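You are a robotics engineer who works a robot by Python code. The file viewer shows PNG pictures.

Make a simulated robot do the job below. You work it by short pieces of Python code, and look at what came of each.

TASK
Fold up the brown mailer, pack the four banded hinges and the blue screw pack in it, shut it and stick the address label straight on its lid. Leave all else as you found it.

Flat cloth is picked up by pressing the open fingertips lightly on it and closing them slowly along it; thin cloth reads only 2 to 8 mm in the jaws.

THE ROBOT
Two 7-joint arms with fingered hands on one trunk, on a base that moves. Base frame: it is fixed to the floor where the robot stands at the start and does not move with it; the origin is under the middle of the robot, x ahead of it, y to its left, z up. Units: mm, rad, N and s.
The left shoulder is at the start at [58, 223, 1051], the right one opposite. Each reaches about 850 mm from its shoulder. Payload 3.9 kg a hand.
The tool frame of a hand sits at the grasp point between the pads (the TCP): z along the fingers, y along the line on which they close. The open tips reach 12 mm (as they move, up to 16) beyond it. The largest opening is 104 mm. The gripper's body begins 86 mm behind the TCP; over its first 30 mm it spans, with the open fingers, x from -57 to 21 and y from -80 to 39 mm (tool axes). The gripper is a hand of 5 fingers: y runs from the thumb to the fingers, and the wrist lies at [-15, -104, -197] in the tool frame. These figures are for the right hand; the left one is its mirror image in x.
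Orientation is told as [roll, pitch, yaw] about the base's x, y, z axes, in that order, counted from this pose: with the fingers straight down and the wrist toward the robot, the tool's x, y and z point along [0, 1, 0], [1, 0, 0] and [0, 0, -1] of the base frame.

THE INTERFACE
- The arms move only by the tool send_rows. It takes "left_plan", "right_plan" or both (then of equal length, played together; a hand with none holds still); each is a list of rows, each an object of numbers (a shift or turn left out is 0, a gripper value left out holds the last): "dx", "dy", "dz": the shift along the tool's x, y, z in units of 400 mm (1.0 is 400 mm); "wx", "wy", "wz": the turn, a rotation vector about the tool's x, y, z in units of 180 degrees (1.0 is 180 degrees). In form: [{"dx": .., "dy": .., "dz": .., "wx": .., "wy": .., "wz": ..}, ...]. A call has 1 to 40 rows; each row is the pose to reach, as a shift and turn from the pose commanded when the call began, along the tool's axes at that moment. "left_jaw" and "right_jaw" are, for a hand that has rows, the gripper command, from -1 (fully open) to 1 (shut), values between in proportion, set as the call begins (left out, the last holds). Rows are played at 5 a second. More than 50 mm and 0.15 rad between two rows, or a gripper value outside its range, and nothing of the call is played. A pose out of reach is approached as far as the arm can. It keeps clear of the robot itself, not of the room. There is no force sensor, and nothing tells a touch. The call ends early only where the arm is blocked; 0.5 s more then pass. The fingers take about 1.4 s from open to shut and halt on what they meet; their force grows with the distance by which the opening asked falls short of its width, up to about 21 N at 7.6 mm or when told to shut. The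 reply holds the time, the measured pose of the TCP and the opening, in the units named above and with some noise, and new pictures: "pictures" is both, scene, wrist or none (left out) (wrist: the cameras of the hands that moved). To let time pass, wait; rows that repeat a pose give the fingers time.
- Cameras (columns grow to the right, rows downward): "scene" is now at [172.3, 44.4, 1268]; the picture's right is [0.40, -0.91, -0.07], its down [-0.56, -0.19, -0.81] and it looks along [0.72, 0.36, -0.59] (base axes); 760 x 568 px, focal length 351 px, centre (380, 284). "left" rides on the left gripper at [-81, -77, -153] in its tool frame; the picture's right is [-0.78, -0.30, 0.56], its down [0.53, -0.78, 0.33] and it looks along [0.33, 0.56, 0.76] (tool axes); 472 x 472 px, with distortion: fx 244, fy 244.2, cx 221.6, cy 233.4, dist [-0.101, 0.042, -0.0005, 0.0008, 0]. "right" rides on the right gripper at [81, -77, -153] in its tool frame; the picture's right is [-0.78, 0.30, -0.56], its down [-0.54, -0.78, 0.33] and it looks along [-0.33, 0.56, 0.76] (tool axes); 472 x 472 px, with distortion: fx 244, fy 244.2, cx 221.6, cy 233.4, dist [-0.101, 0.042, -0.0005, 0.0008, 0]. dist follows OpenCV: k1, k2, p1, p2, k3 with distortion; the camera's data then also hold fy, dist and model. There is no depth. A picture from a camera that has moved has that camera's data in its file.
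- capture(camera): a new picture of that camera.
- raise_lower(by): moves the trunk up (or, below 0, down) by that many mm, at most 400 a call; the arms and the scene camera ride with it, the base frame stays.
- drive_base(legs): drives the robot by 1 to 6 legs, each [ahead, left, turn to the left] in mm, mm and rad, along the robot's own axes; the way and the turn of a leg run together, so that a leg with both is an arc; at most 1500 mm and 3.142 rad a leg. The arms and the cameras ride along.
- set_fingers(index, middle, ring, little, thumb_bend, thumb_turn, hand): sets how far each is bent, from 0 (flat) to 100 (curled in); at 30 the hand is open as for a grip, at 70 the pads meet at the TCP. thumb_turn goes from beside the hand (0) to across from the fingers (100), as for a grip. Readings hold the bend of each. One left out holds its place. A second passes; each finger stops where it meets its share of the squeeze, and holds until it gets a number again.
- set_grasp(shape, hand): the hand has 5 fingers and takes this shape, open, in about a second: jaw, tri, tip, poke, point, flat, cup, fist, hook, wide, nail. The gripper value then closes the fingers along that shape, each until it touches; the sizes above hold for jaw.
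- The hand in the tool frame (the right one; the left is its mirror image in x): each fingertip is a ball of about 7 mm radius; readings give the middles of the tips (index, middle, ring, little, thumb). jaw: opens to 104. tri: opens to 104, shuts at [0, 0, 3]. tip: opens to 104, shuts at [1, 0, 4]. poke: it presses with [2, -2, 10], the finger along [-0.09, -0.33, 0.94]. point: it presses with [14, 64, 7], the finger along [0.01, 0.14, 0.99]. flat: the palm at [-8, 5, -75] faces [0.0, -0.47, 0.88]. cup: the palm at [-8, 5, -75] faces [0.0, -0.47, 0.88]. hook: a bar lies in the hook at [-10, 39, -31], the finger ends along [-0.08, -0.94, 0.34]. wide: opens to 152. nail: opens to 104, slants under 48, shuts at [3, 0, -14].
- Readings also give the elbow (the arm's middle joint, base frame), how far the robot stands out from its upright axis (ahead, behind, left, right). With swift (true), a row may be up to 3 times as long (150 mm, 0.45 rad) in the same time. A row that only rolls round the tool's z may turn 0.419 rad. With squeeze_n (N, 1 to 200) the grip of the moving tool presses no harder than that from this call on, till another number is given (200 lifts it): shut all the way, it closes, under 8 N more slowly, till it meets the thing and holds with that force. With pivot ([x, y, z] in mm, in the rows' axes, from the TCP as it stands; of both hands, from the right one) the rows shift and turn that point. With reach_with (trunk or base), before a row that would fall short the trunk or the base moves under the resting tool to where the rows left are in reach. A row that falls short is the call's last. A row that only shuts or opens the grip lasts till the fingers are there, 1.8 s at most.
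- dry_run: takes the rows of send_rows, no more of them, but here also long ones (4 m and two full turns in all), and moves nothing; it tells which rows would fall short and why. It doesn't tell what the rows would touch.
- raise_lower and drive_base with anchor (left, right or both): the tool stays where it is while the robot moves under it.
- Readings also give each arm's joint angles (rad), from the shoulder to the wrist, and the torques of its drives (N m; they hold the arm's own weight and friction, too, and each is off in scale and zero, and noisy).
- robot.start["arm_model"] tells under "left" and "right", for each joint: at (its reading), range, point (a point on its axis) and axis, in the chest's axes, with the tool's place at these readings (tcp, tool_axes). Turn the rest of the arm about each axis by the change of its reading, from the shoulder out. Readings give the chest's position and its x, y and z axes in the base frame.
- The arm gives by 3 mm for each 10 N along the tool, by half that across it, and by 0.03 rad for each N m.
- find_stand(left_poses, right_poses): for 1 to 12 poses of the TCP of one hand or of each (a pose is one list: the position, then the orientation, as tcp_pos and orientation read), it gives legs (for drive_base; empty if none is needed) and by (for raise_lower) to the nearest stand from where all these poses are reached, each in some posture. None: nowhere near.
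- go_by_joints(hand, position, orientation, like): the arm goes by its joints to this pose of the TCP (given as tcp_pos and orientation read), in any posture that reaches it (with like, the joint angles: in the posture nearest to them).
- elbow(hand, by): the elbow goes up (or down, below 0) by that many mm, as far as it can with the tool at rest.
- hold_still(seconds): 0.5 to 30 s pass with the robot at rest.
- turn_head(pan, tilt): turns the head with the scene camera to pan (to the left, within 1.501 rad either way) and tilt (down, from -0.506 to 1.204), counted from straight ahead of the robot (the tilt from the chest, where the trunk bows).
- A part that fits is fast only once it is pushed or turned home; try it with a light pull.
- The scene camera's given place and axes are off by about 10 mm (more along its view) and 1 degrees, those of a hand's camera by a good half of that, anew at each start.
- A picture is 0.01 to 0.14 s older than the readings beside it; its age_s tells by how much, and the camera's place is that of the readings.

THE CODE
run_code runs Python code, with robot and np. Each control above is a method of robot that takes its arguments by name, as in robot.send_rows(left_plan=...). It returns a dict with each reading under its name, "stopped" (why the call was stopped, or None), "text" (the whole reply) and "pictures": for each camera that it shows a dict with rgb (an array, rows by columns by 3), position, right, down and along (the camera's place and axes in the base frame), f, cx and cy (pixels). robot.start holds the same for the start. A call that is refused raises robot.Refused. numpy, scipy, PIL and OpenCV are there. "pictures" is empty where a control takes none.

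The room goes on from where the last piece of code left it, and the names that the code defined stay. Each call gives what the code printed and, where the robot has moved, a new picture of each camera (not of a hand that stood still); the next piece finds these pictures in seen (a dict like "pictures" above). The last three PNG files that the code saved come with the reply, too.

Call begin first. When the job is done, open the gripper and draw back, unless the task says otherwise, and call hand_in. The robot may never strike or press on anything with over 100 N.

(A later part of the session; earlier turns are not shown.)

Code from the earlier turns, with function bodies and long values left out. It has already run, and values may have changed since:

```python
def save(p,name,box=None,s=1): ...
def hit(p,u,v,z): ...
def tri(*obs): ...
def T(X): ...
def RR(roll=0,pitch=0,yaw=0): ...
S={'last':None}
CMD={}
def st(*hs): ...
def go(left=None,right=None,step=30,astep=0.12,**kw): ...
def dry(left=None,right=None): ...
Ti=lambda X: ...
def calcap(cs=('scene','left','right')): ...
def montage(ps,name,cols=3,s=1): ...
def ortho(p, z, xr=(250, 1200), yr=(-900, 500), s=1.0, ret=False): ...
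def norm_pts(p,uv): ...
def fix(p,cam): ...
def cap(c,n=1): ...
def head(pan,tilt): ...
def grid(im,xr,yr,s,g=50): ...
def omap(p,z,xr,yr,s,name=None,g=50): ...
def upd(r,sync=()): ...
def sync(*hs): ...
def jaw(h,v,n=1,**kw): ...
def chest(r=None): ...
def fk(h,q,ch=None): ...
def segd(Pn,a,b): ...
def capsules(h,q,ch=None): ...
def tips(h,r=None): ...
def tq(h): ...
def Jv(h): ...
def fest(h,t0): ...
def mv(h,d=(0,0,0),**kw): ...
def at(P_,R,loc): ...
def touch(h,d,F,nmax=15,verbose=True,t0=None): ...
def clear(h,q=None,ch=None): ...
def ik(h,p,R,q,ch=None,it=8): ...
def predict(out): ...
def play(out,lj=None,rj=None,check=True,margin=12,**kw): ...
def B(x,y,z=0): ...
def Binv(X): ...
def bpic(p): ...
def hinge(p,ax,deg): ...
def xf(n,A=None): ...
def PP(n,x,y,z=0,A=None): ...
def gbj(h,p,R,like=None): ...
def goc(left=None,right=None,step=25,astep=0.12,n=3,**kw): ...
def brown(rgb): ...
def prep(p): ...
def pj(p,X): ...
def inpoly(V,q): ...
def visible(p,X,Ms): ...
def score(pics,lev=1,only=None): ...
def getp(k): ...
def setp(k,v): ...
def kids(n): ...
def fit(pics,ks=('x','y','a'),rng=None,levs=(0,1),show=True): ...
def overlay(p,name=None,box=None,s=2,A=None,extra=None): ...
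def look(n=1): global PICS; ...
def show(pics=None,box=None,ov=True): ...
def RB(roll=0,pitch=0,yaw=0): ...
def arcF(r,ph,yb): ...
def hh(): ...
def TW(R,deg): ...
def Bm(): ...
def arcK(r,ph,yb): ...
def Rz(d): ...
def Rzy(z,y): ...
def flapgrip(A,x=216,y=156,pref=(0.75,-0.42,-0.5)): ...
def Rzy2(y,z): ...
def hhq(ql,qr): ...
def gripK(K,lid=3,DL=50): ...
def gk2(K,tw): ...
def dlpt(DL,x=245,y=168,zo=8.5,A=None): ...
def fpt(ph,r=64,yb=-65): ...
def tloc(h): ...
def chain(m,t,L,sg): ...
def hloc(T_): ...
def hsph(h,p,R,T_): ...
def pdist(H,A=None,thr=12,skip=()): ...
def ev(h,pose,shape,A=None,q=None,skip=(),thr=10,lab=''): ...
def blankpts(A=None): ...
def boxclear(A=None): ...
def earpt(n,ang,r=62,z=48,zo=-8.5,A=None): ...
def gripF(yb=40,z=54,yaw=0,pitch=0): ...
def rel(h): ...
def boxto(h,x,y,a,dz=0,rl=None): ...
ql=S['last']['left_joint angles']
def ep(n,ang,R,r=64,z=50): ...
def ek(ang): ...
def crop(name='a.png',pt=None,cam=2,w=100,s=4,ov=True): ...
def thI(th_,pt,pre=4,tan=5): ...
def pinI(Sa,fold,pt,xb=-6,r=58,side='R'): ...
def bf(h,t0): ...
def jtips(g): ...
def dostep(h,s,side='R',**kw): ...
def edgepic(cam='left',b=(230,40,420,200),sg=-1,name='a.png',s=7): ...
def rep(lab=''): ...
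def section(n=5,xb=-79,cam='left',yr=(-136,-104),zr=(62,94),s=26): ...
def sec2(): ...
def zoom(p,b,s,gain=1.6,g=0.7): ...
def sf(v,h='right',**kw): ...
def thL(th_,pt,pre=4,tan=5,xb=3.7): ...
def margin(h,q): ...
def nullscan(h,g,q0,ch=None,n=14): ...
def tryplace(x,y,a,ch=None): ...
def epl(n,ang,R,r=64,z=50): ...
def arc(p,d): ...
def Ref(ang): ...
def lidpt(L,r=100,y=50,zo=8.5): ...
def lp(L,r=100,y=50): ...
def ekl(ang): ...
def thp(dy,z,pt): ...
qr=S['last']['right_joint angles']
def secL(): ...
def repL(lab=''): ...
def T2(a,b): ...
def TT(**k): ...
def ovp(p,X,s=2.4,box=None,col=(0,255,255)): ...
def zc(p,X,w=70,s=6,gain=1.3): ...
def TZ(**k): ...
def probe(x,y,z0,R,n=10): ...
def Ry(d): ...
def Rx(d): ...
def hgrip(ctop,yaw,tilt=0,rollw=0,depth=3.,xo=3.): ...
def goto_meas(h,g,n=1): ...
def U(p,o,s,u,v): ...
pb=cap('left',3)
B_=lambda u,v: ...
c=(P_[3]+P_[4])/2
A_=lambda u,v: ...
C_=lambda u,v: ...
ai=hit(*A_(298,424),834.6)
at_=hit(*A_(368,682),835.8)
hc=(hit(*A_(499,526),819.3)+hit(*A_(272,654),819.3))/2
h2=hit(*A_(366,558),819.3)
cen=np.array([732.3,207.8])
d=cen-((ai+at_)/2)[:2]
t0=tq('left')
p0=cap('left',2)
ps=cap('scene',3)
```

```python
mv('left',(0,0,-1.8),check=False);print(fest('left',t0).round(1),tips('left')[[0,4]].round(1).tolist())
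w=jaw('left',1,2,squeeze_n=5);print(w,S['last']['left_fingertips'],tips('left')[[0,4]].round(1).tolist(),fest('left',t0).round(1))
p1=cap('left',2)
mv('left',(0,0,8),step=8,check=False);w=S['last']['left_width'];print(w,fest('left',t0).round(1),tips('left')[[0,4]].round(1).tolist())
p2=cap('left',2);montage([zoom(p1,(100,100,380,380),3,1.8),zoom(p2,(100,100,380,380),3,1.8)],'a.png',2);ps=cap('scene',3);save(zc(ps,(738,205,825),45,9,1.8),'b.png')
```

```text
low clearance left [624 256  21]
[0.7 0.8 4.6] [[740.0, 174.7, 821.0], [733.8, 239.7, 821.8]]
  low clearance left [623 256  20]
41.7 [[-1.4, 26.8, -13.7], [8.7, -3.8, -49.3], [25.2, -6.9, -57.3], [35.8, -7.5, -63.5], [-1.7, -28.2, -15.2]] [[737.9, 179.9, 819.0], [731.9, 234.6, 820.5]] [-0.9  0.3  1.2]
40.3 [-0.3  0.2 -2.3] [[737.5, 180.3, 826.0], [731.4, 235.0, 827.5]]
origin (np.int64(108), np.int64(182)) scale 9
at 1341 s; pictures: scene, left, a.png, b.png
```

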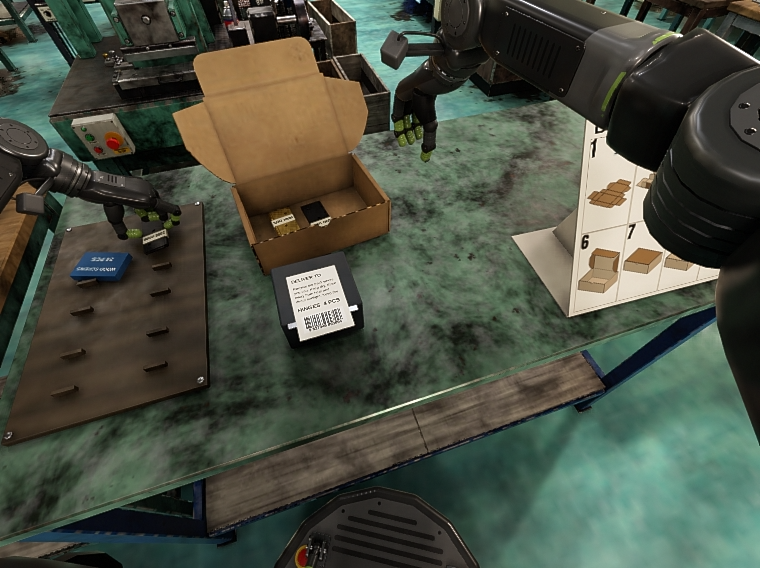

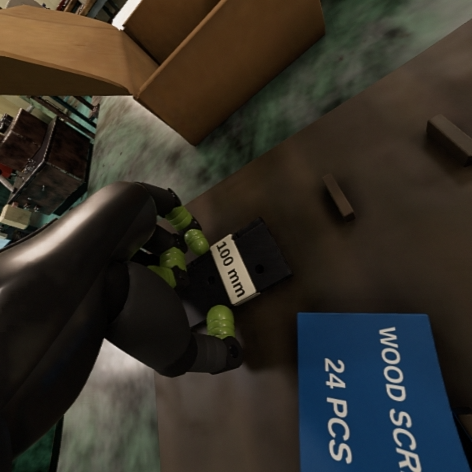

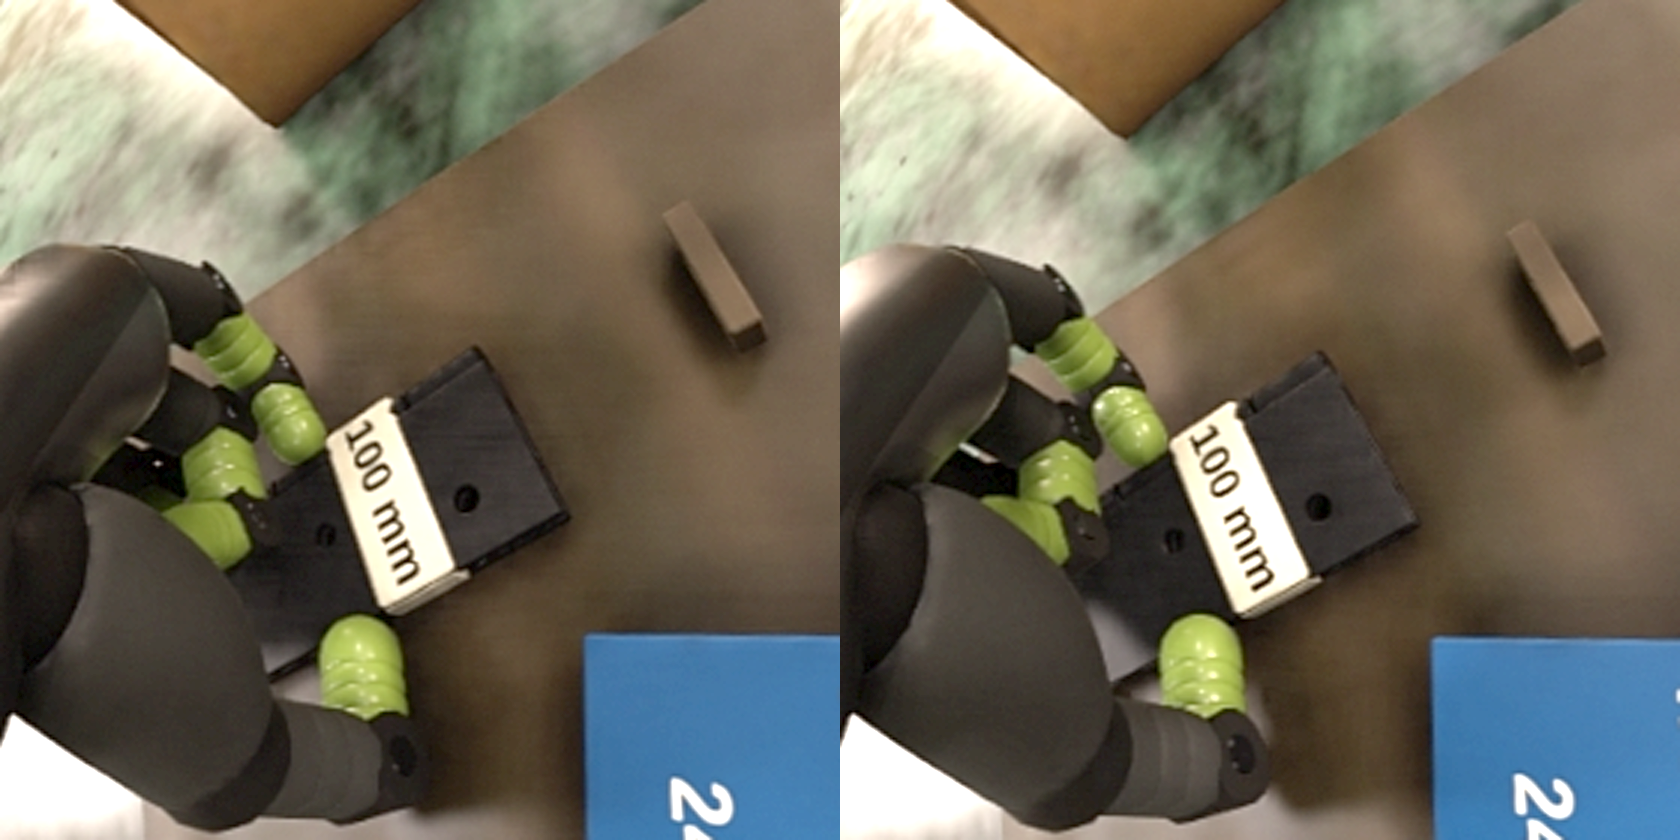

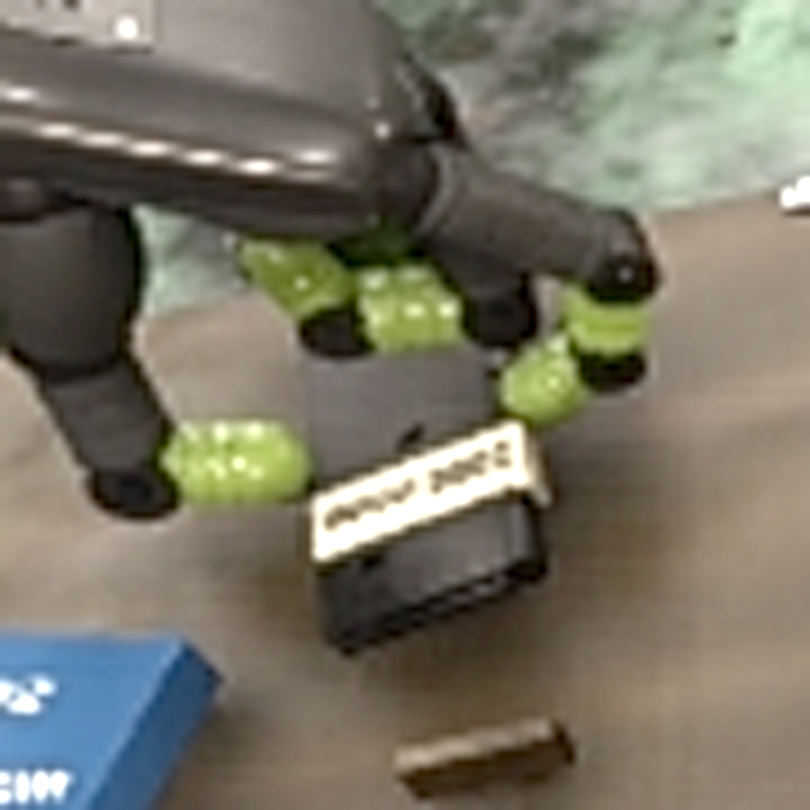

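```python
mv('left',(0,0,6),step=6,check=False);w=S['last']['left_width'];print(w,fest('left',t0).round(1),tips('left')[[0,4]].round(1).tolist())
p3=cap('left',2);montage([zoom(p2,(100,100,380,380),3,1.8),zoom(p3,(100,100,380,380),3,1.8)],'a.png',2);ps=cap('scene',3);save(zc(ps,(738,205,825),45,9,1.8),'b.png')
```

```text
40.3 [-0.3  0.8 -2.2] [[738.1, 178.4, 831.9], [732.1, 233.0, 833.4]]
origin (np.int64(108), np.int64(182)) scale 9
at 1342 s; pictures: scene, left, a.png, b.png
```

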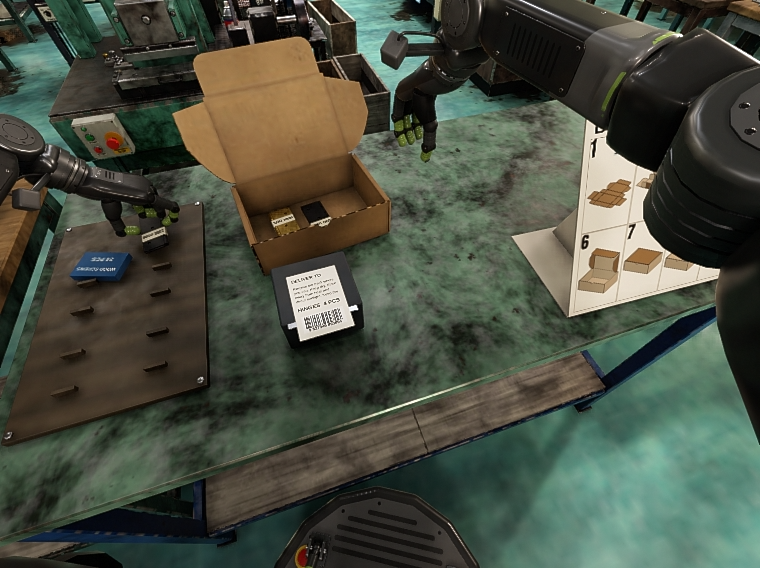

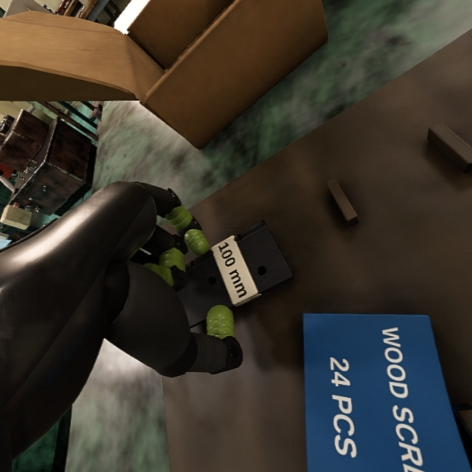

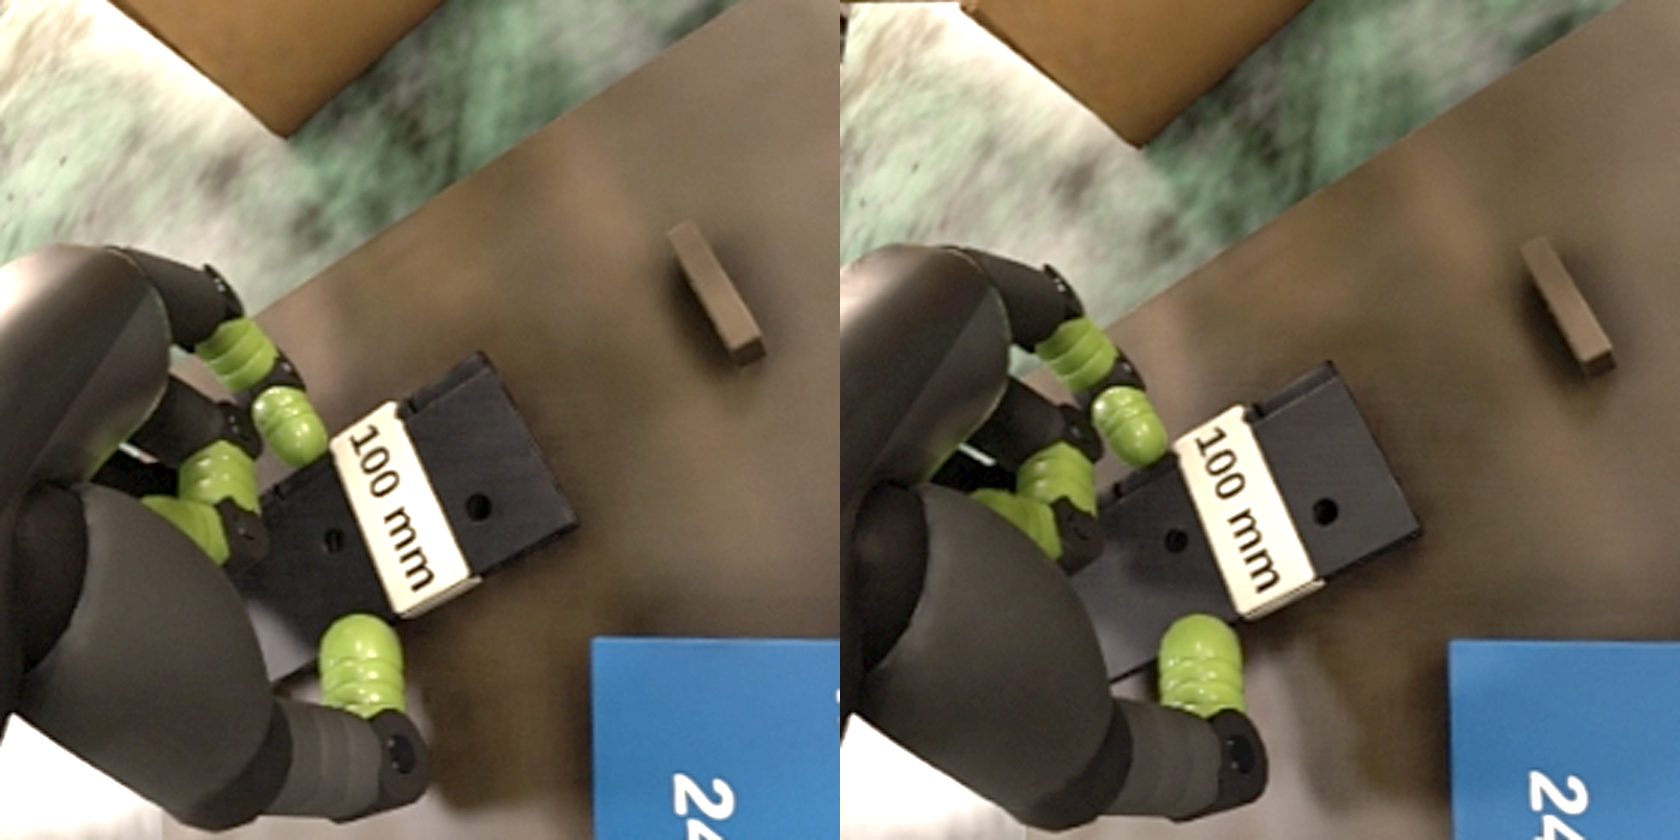

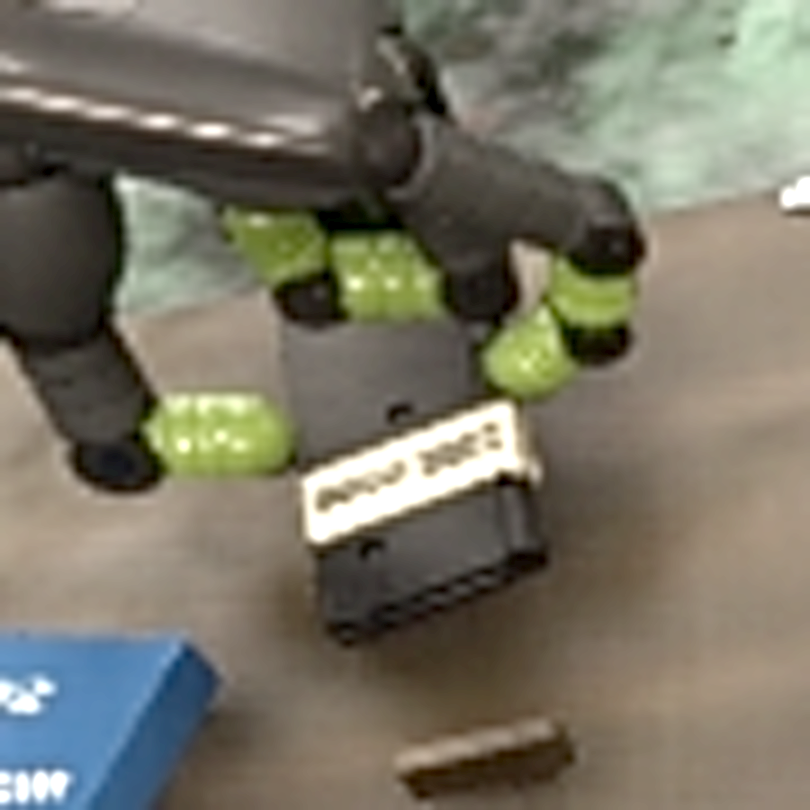

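```python
mv('left',(0,0,10),step=5,check=False);w=S['last']['left_width'];print(w,fest('left',t0).round(1),tips('left')[[0,4]].round(1).tolist())
p2=p3;p3=cap('left',2);montage([zoom(p2,(100,100,380,380),3,1.8),zoom(p3,(100,100,380,380),3,1.8)],'a.png',2);ps=cap('scene',3);save(zc(ps,(738,205,825),45,9,1.8),'b.png')
```

```text
32.0 [-0.5  1.1  0.4] [[738.0, 183.1, 842.0], [734.0, 227.8, 844.0]]
origin (np.int64(108), np.int64(182)) scale 9
at 1344 s; pictures: scene, left, a.png, b.png
```

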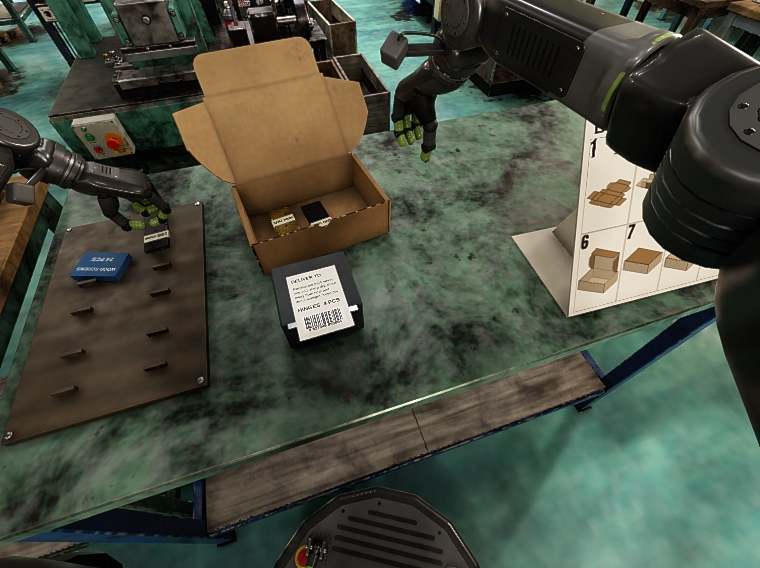

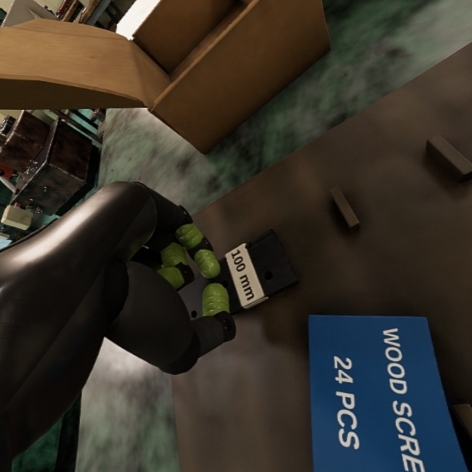

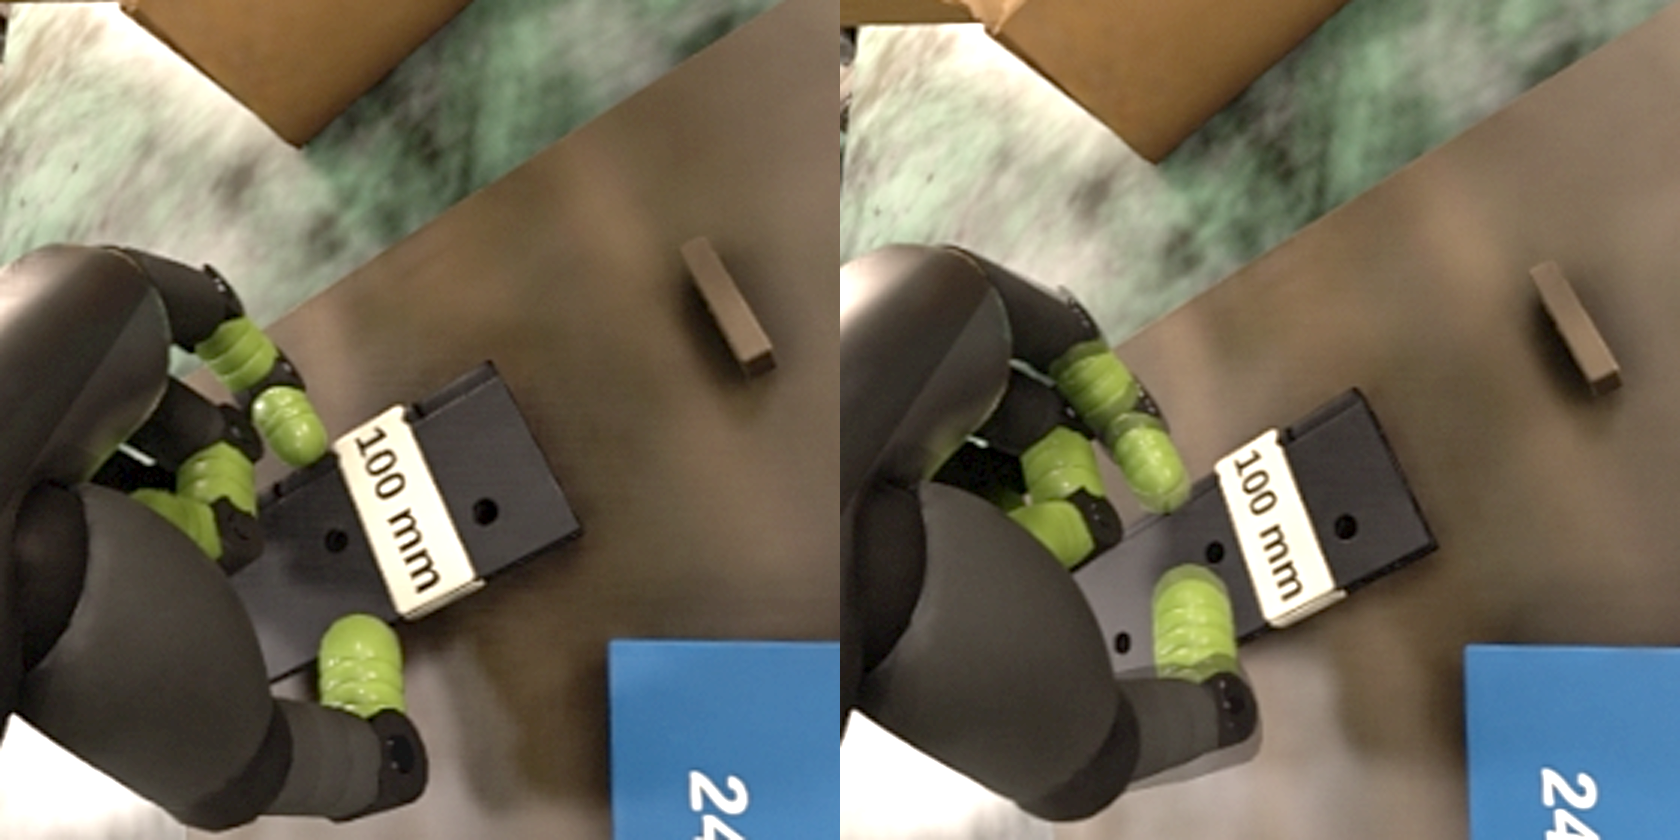

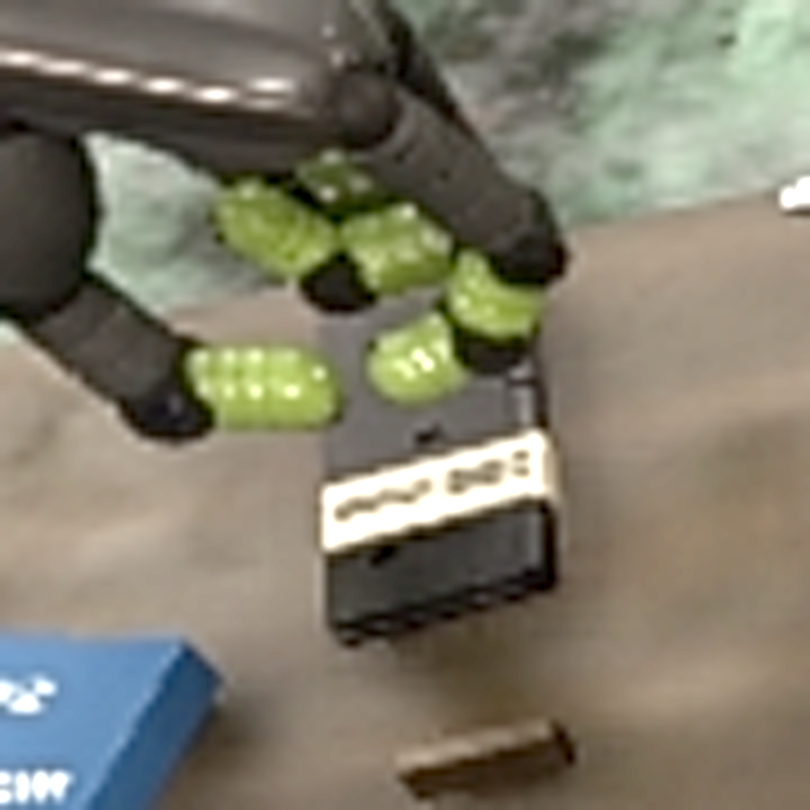

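```python
print(jaw('left',0.02,4),S['last']['left_fingertips'])
p0=cap('left',2);A_=lambda u,v:U(p0,(100,100),3,u,v)
P_=np.array([hit(*A_(*u),819.3) for u in [(505,527),(374,552),(282,643),(516,388),(597,546)]]);print(P_.round(1),np.degrees(np.arctan2(*(P_[2]-P_[0])[1::-1])))
save(zoom(p0,(100,100,380,380),3,1.8),'a.png')
```

```text
50.7 [[0.3, 32.1, -12.2], [9.3, -3.2, -47.4], [25.2, -6.9, -54.7], [35.7, -7.4, -61.6], [0.0, -33.8, -13.2]]
[[702.5 212.2 819.3]
 [736.8 204.7 819.3]
 [769.4 217.4 819.3]
 [689.1 181.9 819.3]
 [684.8 224.  819.3]] 4.400695471113437
at 1346 s; pictures: scene, left, a.png
```

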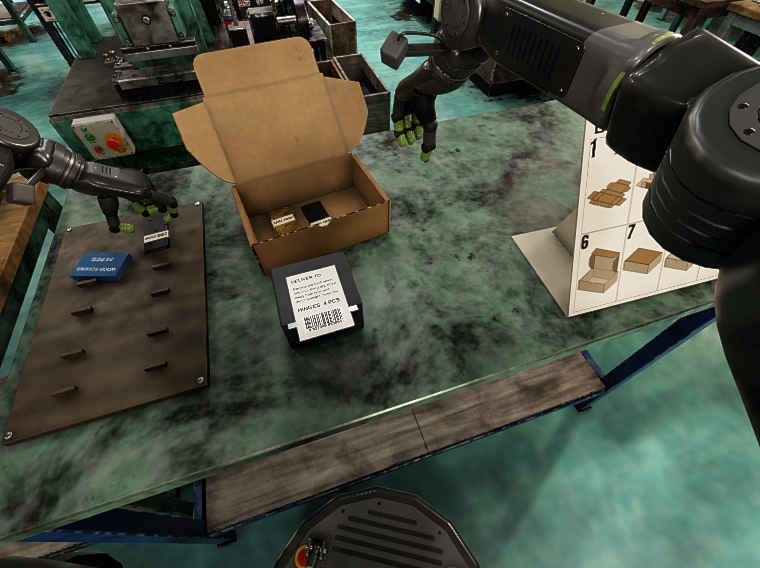

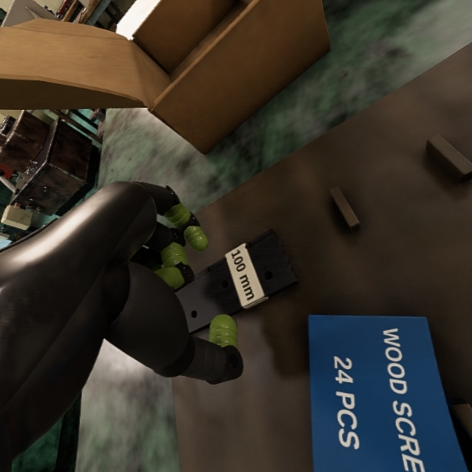

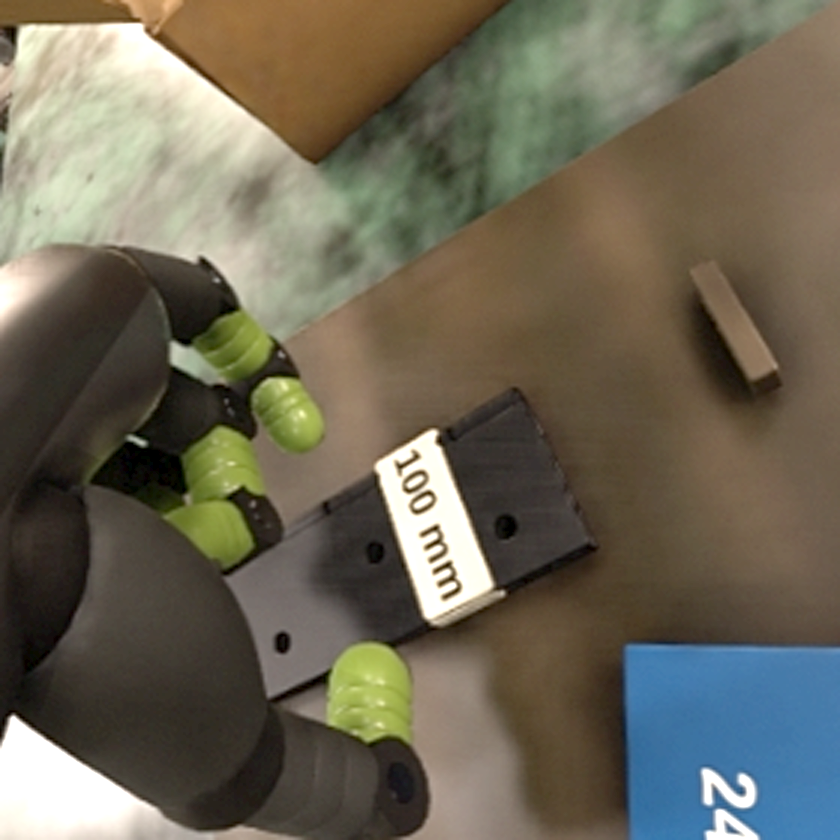

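```python
mv('left',(-10,0,60),step=20)
upd(robot.set_grasp(shape='jaw',hand='left'),());print(jaw('left',-0.85,3,squeeze_n=8),S['last']['left_fingertips'])
for yaw in (70.7,-109.3):
    R=RR(0,0,yaw);g=at((673,293,821.5),R,[5,0,3.7])
    q=S['last']['left_joint angles']
    for k in np.linspace(0,1,6):
        w=(CMD['left'][0]*(1-k)+(g[0]+[0,0,60])*k,RR(0,0,-84*(1-k)+yaw*k));q=ev('left',w,jtips(-0.85),q=q)
    q=ev('left',g,jtips(-0.85),q=q)
    dry(left=[(g[0]+[0,0,60],RR(0,0,(-84+yaw)/2)),(g[0]+[0,0,60],R),g])
for yb in (-68,-60): ev('left',(B(5,yb,17),RB(0,0,0)),jtips(-0.75),thr=25)
```

```text
95.2 [[-6.0, 54.8, 3.7], [11.1, 54.6, 3.7], [27.0, 55.7, 1.4], [43.5, 55.0, -18.6], [0.1, -56.3, 2.3]]
 left [726. 207. 889.] e0.000 [ 1.3  1.1 -0.9  0.9  1.8 -1.5 -1.2] [622 268 102] {}
 left [717. 224. 888.] e0.001 [ 1.1  1.4 -0.9  1.3  1.8 -1.1 -0.6] [622 267  91] {}
 left [707. 241. 887.] e0.000 [ 1.1  1.5 -1.   1.6  1.4 -0.9  0.2] [622 235  97] {}
 left [697. 258. 887.] e0.000 [ 1.1  1.5 -1.   1.7  1.  -1.2  1. ] [599 225 100] {}
 left [687. 274. 886.] e0.000 [ 1.1  1.4 -0.9  1.7  0.8 -1.6  1.5] [608 247  99] {}
 left [678. 291. 885.] e0.000 [ 1.1  1.3 -0.9  1.6  0.8 -1.9  1.8] [612 247  99] {}
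 left [678. 291. 825.] e0.000 [ 1.   1.3 -1.   1.6  0.8 -1.8  1.9] [613 211  39] {}
every row is in reach
left fingertips at the last pose, as now bent (base frame): [[284.0, 727.0, 821.0], [268.0, 720.0, 821.0], [253.0, 715.0, 824.0], [239.0, 707.0, 843.0], [323.0, 623.0, 822.0]]
 left [726. 207. 889.] e0.000 [ 1.3  1.1 -0.9  0.9  1.8 -1.5 -1.2] [622 268 102] {}
 left [715. 224. 888.] e0.000 [ 1.3  1.1 -0.9  0.9  1.9 -1.6 -1.4] [622 271 101] {}
 left [703. 242. 887.] e0.000 [ 1.3  1.2 -0.9  0.8  1.9 -1.7 -1.5] [622 273 101] {}
 left [692. 259. 887.] e0.000 [ 1.3  1.2 -0.9  0.8  1.9 -1.7 -1.6] [622 274 100] {}
 left [680. 277. 886.] e0.000 [ 1.3  1.2 -0.9  0.8  1.9 -1.8 -1.7] [622 276  99] {}
 left [668. 295. 885.] e0.000 [ 1.3  1.2 -0.9  0.8  1.9 -1.8 -1.8] [622 278  94] {}
 left [668. 295. 825.] e0.001 [ 1.2  1.2 -0.9  0.7  1.9 -1.7 -1.9] [622 274  38] {}
every row is in reach
left fingertips at the last pose, as now bent (base frame): [[308.0, 617.0, 821.0], [323.0, 624.0, 821.0], [338.0, 629.0, 824.0], [353.0, 637.0, 843.0], [269.0, 721.0, 822.0]]
 left [ 683. -160.  815.] e0.000 [ 1.3  0.4 -1.2  1.2  0.5 -1.5  1.4] [221  53  59] {'base': (4, 11), 'K': (11, 1), 'table': (6, 11)}
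 left [ 682. -152.  815.] e0.000 [ 1.3  0.4 -1.2  1.3  0.5 -1.6  1.4] [226  55  60] {'base': (4, 11), 'K': (11, 1), 'table': (6, 11)}
at 1349 s; pictures: scene, left
```

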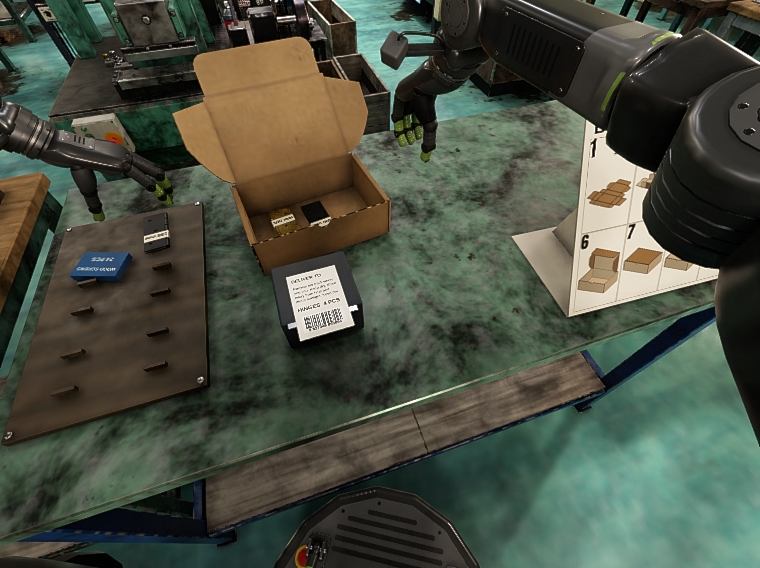

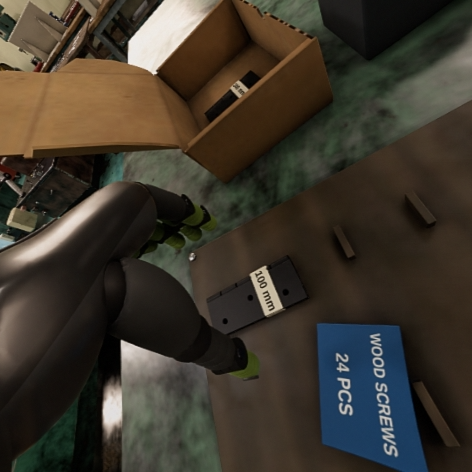

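```python
pa=cap('left',3)
w=((565,-345,1010),RR(0,5,10));qr=ev('right',w,'open');ql,e=ik('left',B(5,-68,60),RB(0,0,0),np.array([1.3,0.4,-1.2,1.2,0.5,-1.5,1.4]));print(hhq(ql,qr),hhq(ql,S['last']['right_joint angles']))
goc(right=[w])
R=RR(0,0,70.7);g=at((673,293,821.5),R,[5,0,3.7])
goc(left=[(g[0]+[10,-30,70],RR(0,0,0)),(g[0]+[0,0,45],R)],step=25,astep=0.14)
pb=cap('left',3);ps=cap('scene',3);c=(673,293,826)
montage([zc(pa,c,100,4,1.5),zc(pb,c,100,4,1.5)],'a.png',2);save(zc(ps,c,45,9,1.5),'b.png');st()
```

```text
Traceback (most recent call last):
  File "code243", line 2, in <module>
    w=((565,-345,1010),RR(0,5,10));qr=ev('right',w,'open');ql,e=ik('left',B(5,-68,60),RB(0,0,0),np.array([1.3,0.4,-1.2,1.2,0.5,-1.5,1.4]));print(hhq(ql,qr),hhq(ql,S['last']['right_joint angles']))
                                      ~~^^^^^^^^^^^^^^^^^^
  File "code80", line 9, in ev
    print(lab,h,pose[0].round(),'e%.3f'%e,np.round(q,1),clear(h,q),pdist(hsph(h,*pose,T_),A,thr,skip));return q
                ^^^^^^^^^^^^^
AttributeError: 'tuple' object has no attribute 'round'. Did you mean: 'count'?
at 1349 s; pictures: none, as the robot has not moved
```

```python
w=(np.array((565,-345,1010.)),RR(0,5,10));qr=ev('right',w,'open');ql,e=ik('left',B(5,-68,60),RB(0,0,0),np.array([1.3,0.4,-1.2,1.2,0.5,-1.5,1.4]));print(hhq(ql,qr),hhq(ql,S['last']['right_joint angles']))
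goc(right=[w])
R=RR(0,0,70.7);g=at((673,293,821.5),R,[5,0,3.7])
goc(left=[(g[0]+[10,-30,70],RR(0,0,0)),(g[0]+[0,0,45],R)],step=25,astep=0.14)
pb=cap('left',3);ps=cap('scene',3);c=(673,293,826)
montage([zc(pa,c,100,4,1.5),zc(pb,c,100,4,1.5)],'a.png',2);save(zc(ps,c,45,9,1.5),'b.png');st()
```

```text
right [ 565. -345. 1010.] e0.000 [ 2.   0.2 -1.9  0.9  2.  -1.   0. ] [ 85 284 254] {}
58 -21
origin (np.int64(260), np.int64(288)) scale 4
origin (np.int64(141), np.int64(194)) scale 4
origin (np.int64(52), np.int64(217)) scale 9
left: p=[677.8 291.4 871.2] rpy=[-0.1 -0.2 70.6] err=[0.1 0.  1. ] rot=[ 0.1 -0.1 -0.1] w=95.2 elbow=[ 399.  393. 1045.]
    q [1.122, 1.278, -0.942, 1.595, 0.799, -1.901, 1.88] bend [34.0, 33.0, 33.0, 33.0, 32.0, 98.0]
right: p=[ 564.9 -343.2 1008.7] rpy=[0.1 5.2 9.9] err=[-0.1  1.8 -1.3] rot=[ 0.1  0.2 -0.1] w=47.0 elbow=[ 181. -416. 1192.]
    q [1.998, 0.223, -1.789, 0.958, 1.894, -1.072, 0.023] bend [52.0, 52.0, 52.0, 52.0, 51.0, 100.0]
  t 1358.2 base (array([10.476,  3.527]), -0.523) chest [  15.    1. 1099.] [-214.0, 177.0]
at 1358 s; pictures: scene, right, left, a.png, b.png
```

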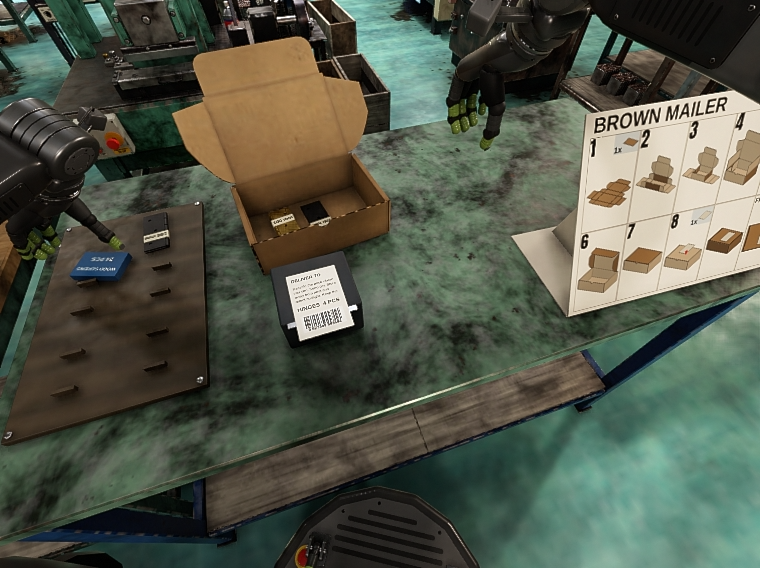

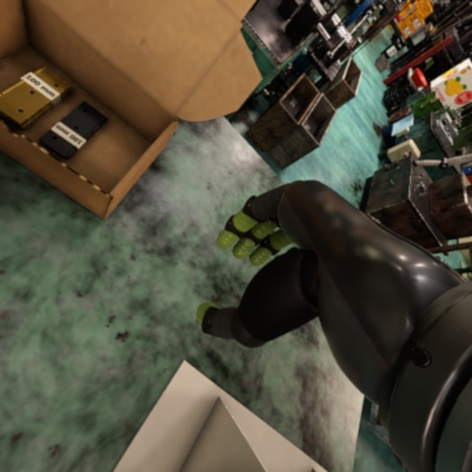

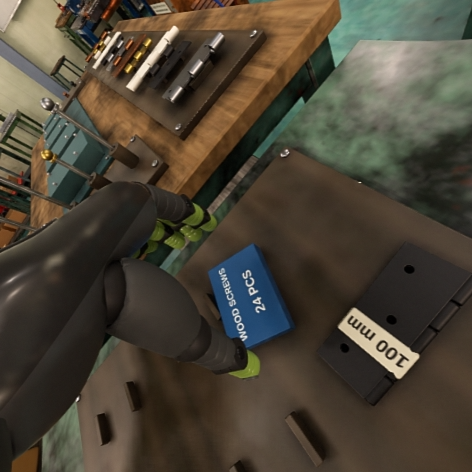

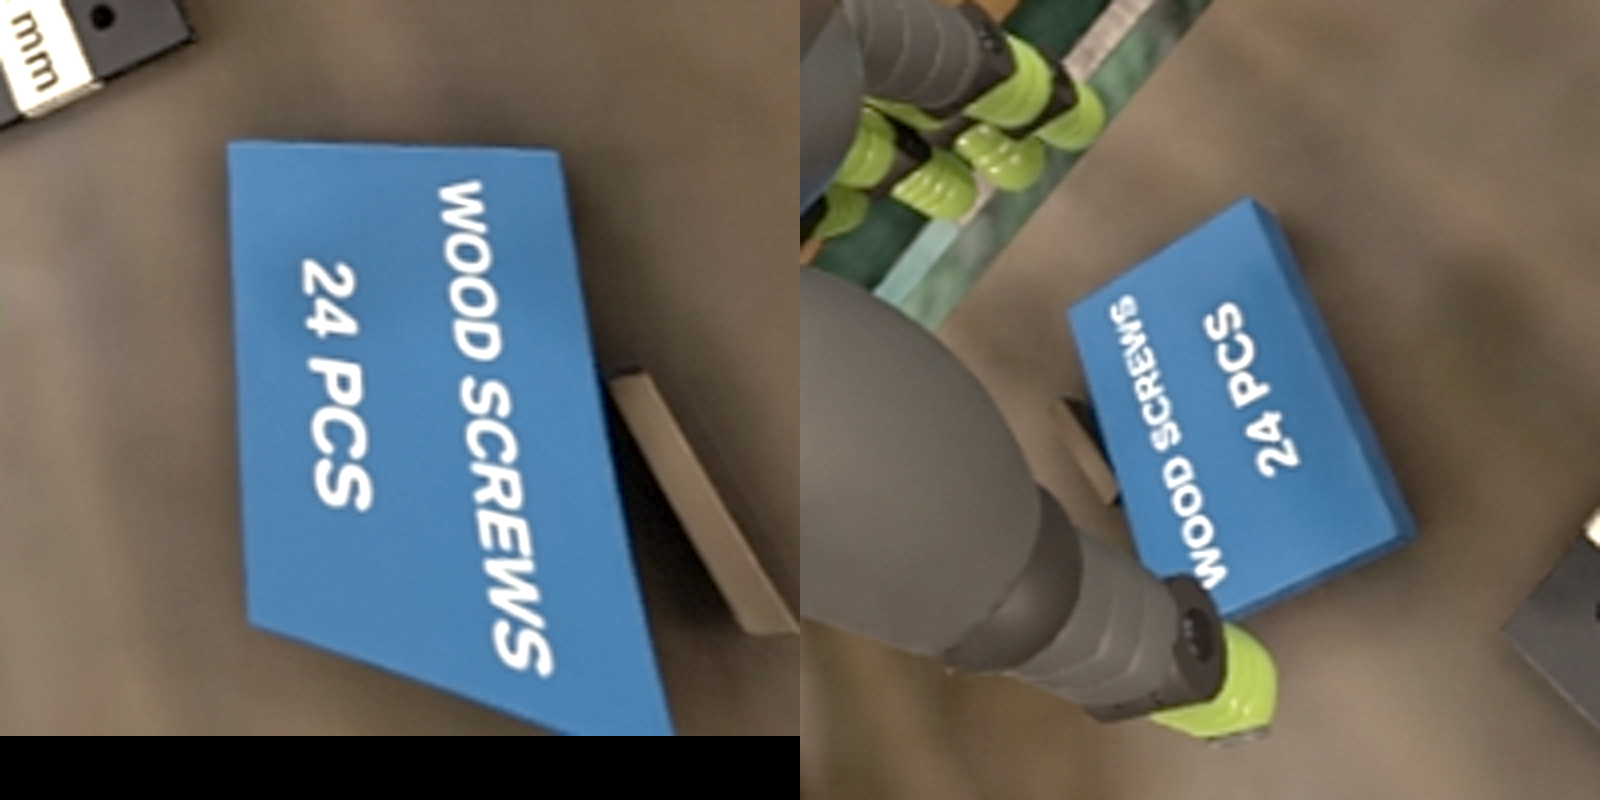

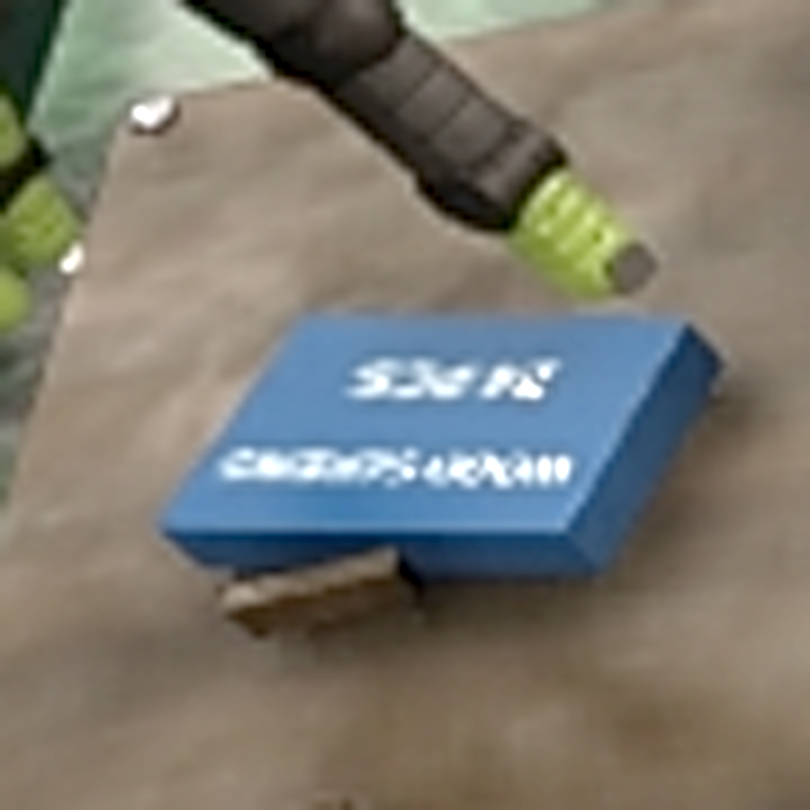

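```python
A_=lambda u,v:U(pa,(260,288),4,u,v);B_=lambda u,v:U(pb,(141,194),4,u-800,v);C_=lambda u,v:U(ps,(52,217),9,u,v)
Xs=[tri(A_(229,142),B_(1399,536),C_(687,316)),tri(A_(249,622),B_(1251,198),C_(302,314)),tri(B_(1066,313),C_(160,528)),tri(A_(559,153),C_(566,531))]
for X in Xs: print(X[0].round(1),X[1])
P_=np.array([x[0] for x in Xs]);print(P_.mean(0),np.degrees(np.arctan2(*(P_[1]+P_[2]-P_[0]-P_[3])[1::-1])),np.linalg.norm(P_[1]-P_[0]),np.linalg.norm(P_[1]-P_[2]))
```

```text
[685.2 245.4 824.4] [0.5, 0.5, 0.4]
[711.4 319.8 824. ] [0.5, 0.5, 0.6]
[659.6 337.5 824.1] [0.1, 0.1]
[633.7 263.4 823.8] [0.3, 0.3]
[672.501 291.502 824.104] 70.6624657588477 78.80157374025796 54.74235016254227
at 1358 s; pictures: none, as the robot has not moved
```

```python
R=Rz(70.7)@RR(0,0,0)@Rx(0);g=at((672.5,291.5,821),R,[4,-0.5,3.3])
goc(left=[(g[0]+[0,0,20],R)],step=12)
goto_meas('left',(g[0]+[0,0,6],g[1]));t0=tq('left');print(tips('left').round(1))
for i in range(8):
    mv('left',(0,0,-1.2),check=False);f=fest('left',t0);print(tips('left')[:,2].round(1),f.round(1))
    if f[2]>2.0: break
p0=cap('left',2);save(zoom(p0,(100,100,380,380),3,1.5),'a.png');st('left')
```

```text
[[700.1 340.2 826.4]
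 [683.9 345.7 826.5]
 [669.3 352.  828.8]
 [653.5 356.7 848.8]
 [657.7 237.4 827.7]]
[823.8 823.9 826.2 846.2 825.1] [ 0.4 -0.   0.4]
[823.7 823.8 826.1 846.1 825. ] [-1.3 -0.4  2.6]
left: p=[677.1 290.5 827.4] rpy=[ 0.1 -0.1 70.8] err=[ 0.7 -0.1 -0.5] rot=[0.1 0.  0.1] w=95.2 elbow=[ 395.  393. 1033.]
    q [1.038, 1.264, -0.962, 1.576, 0.787, -1.817, 1.936] bend [34.0, 33.0, 33.0, 33.0, 32.0, 98.0]
  t 1362.1 base (array([10.476,  3.527]), -0.523) chest [  15.    1. 1099.] [-214.0, 177.0]
at 1362 s; pictures: scene, left, a.png
```

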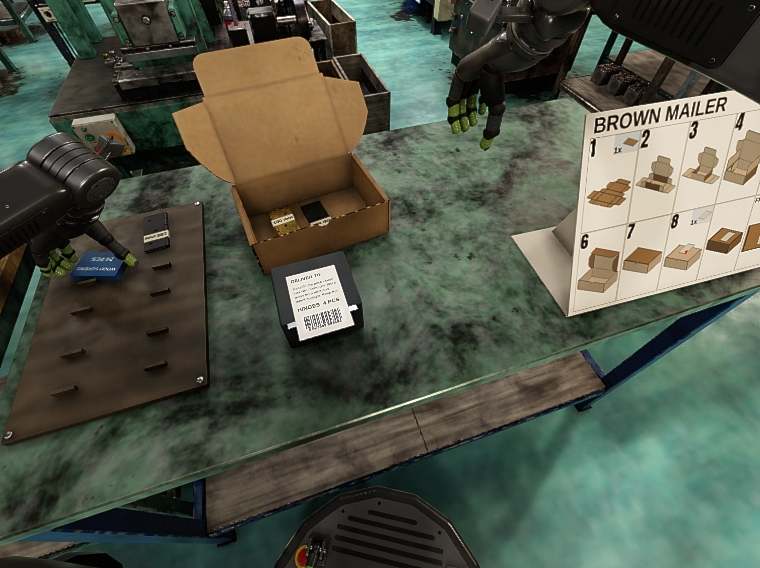

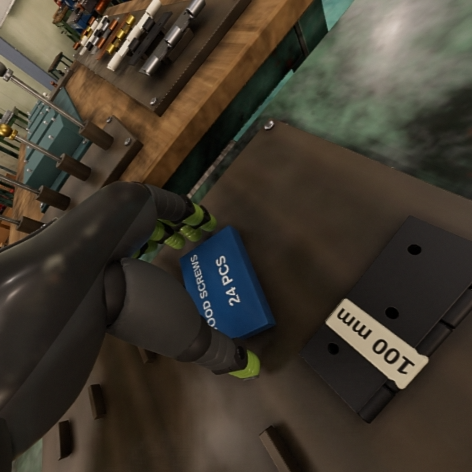

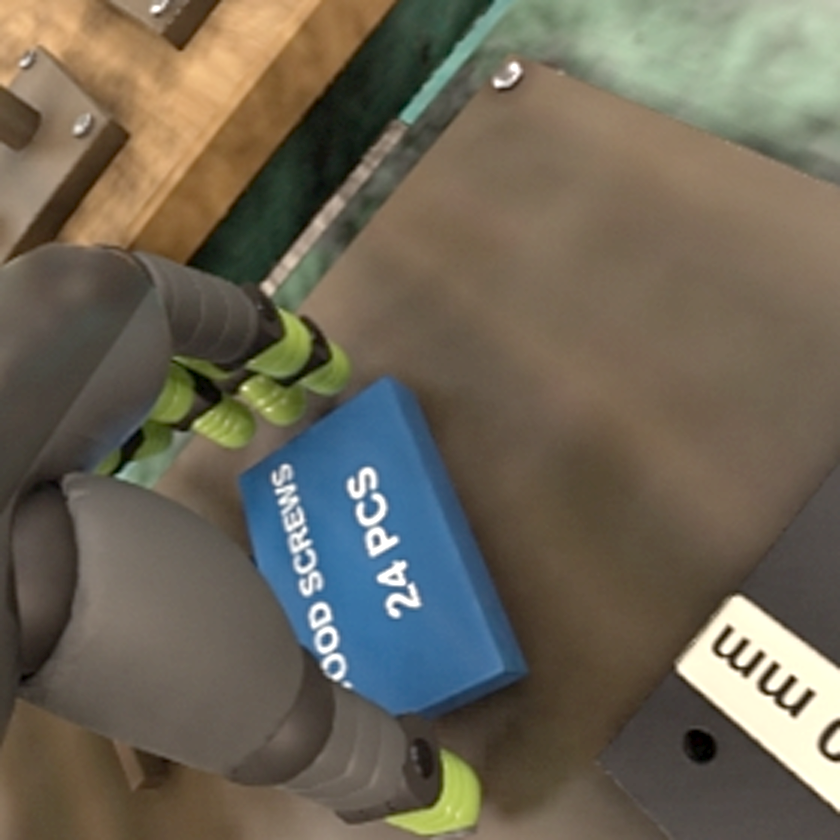

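```python
for i in range(4):
    mv('left',(0,0,-1.2),check=False);f=fest('left',t0);print(tips('left')[:,2].round(1),f.round(1))
    if f[2]>4.0: break
```

```text
[822.7 822.8 825.1 845.1 824. ] [-0.9 -0.6  1.6]
[821.9 822.  824.3 844.3 823.2] [-0.5 -0.3  1.7]
[819.4 819.5 821.8 841.8 820.7] [-0.2 -0.4  1.3]
[819.4 819.4 821.7 841.7 820.4] [-0.9 -0.   5.1]
at 1364 s; pictures: scene, left
```

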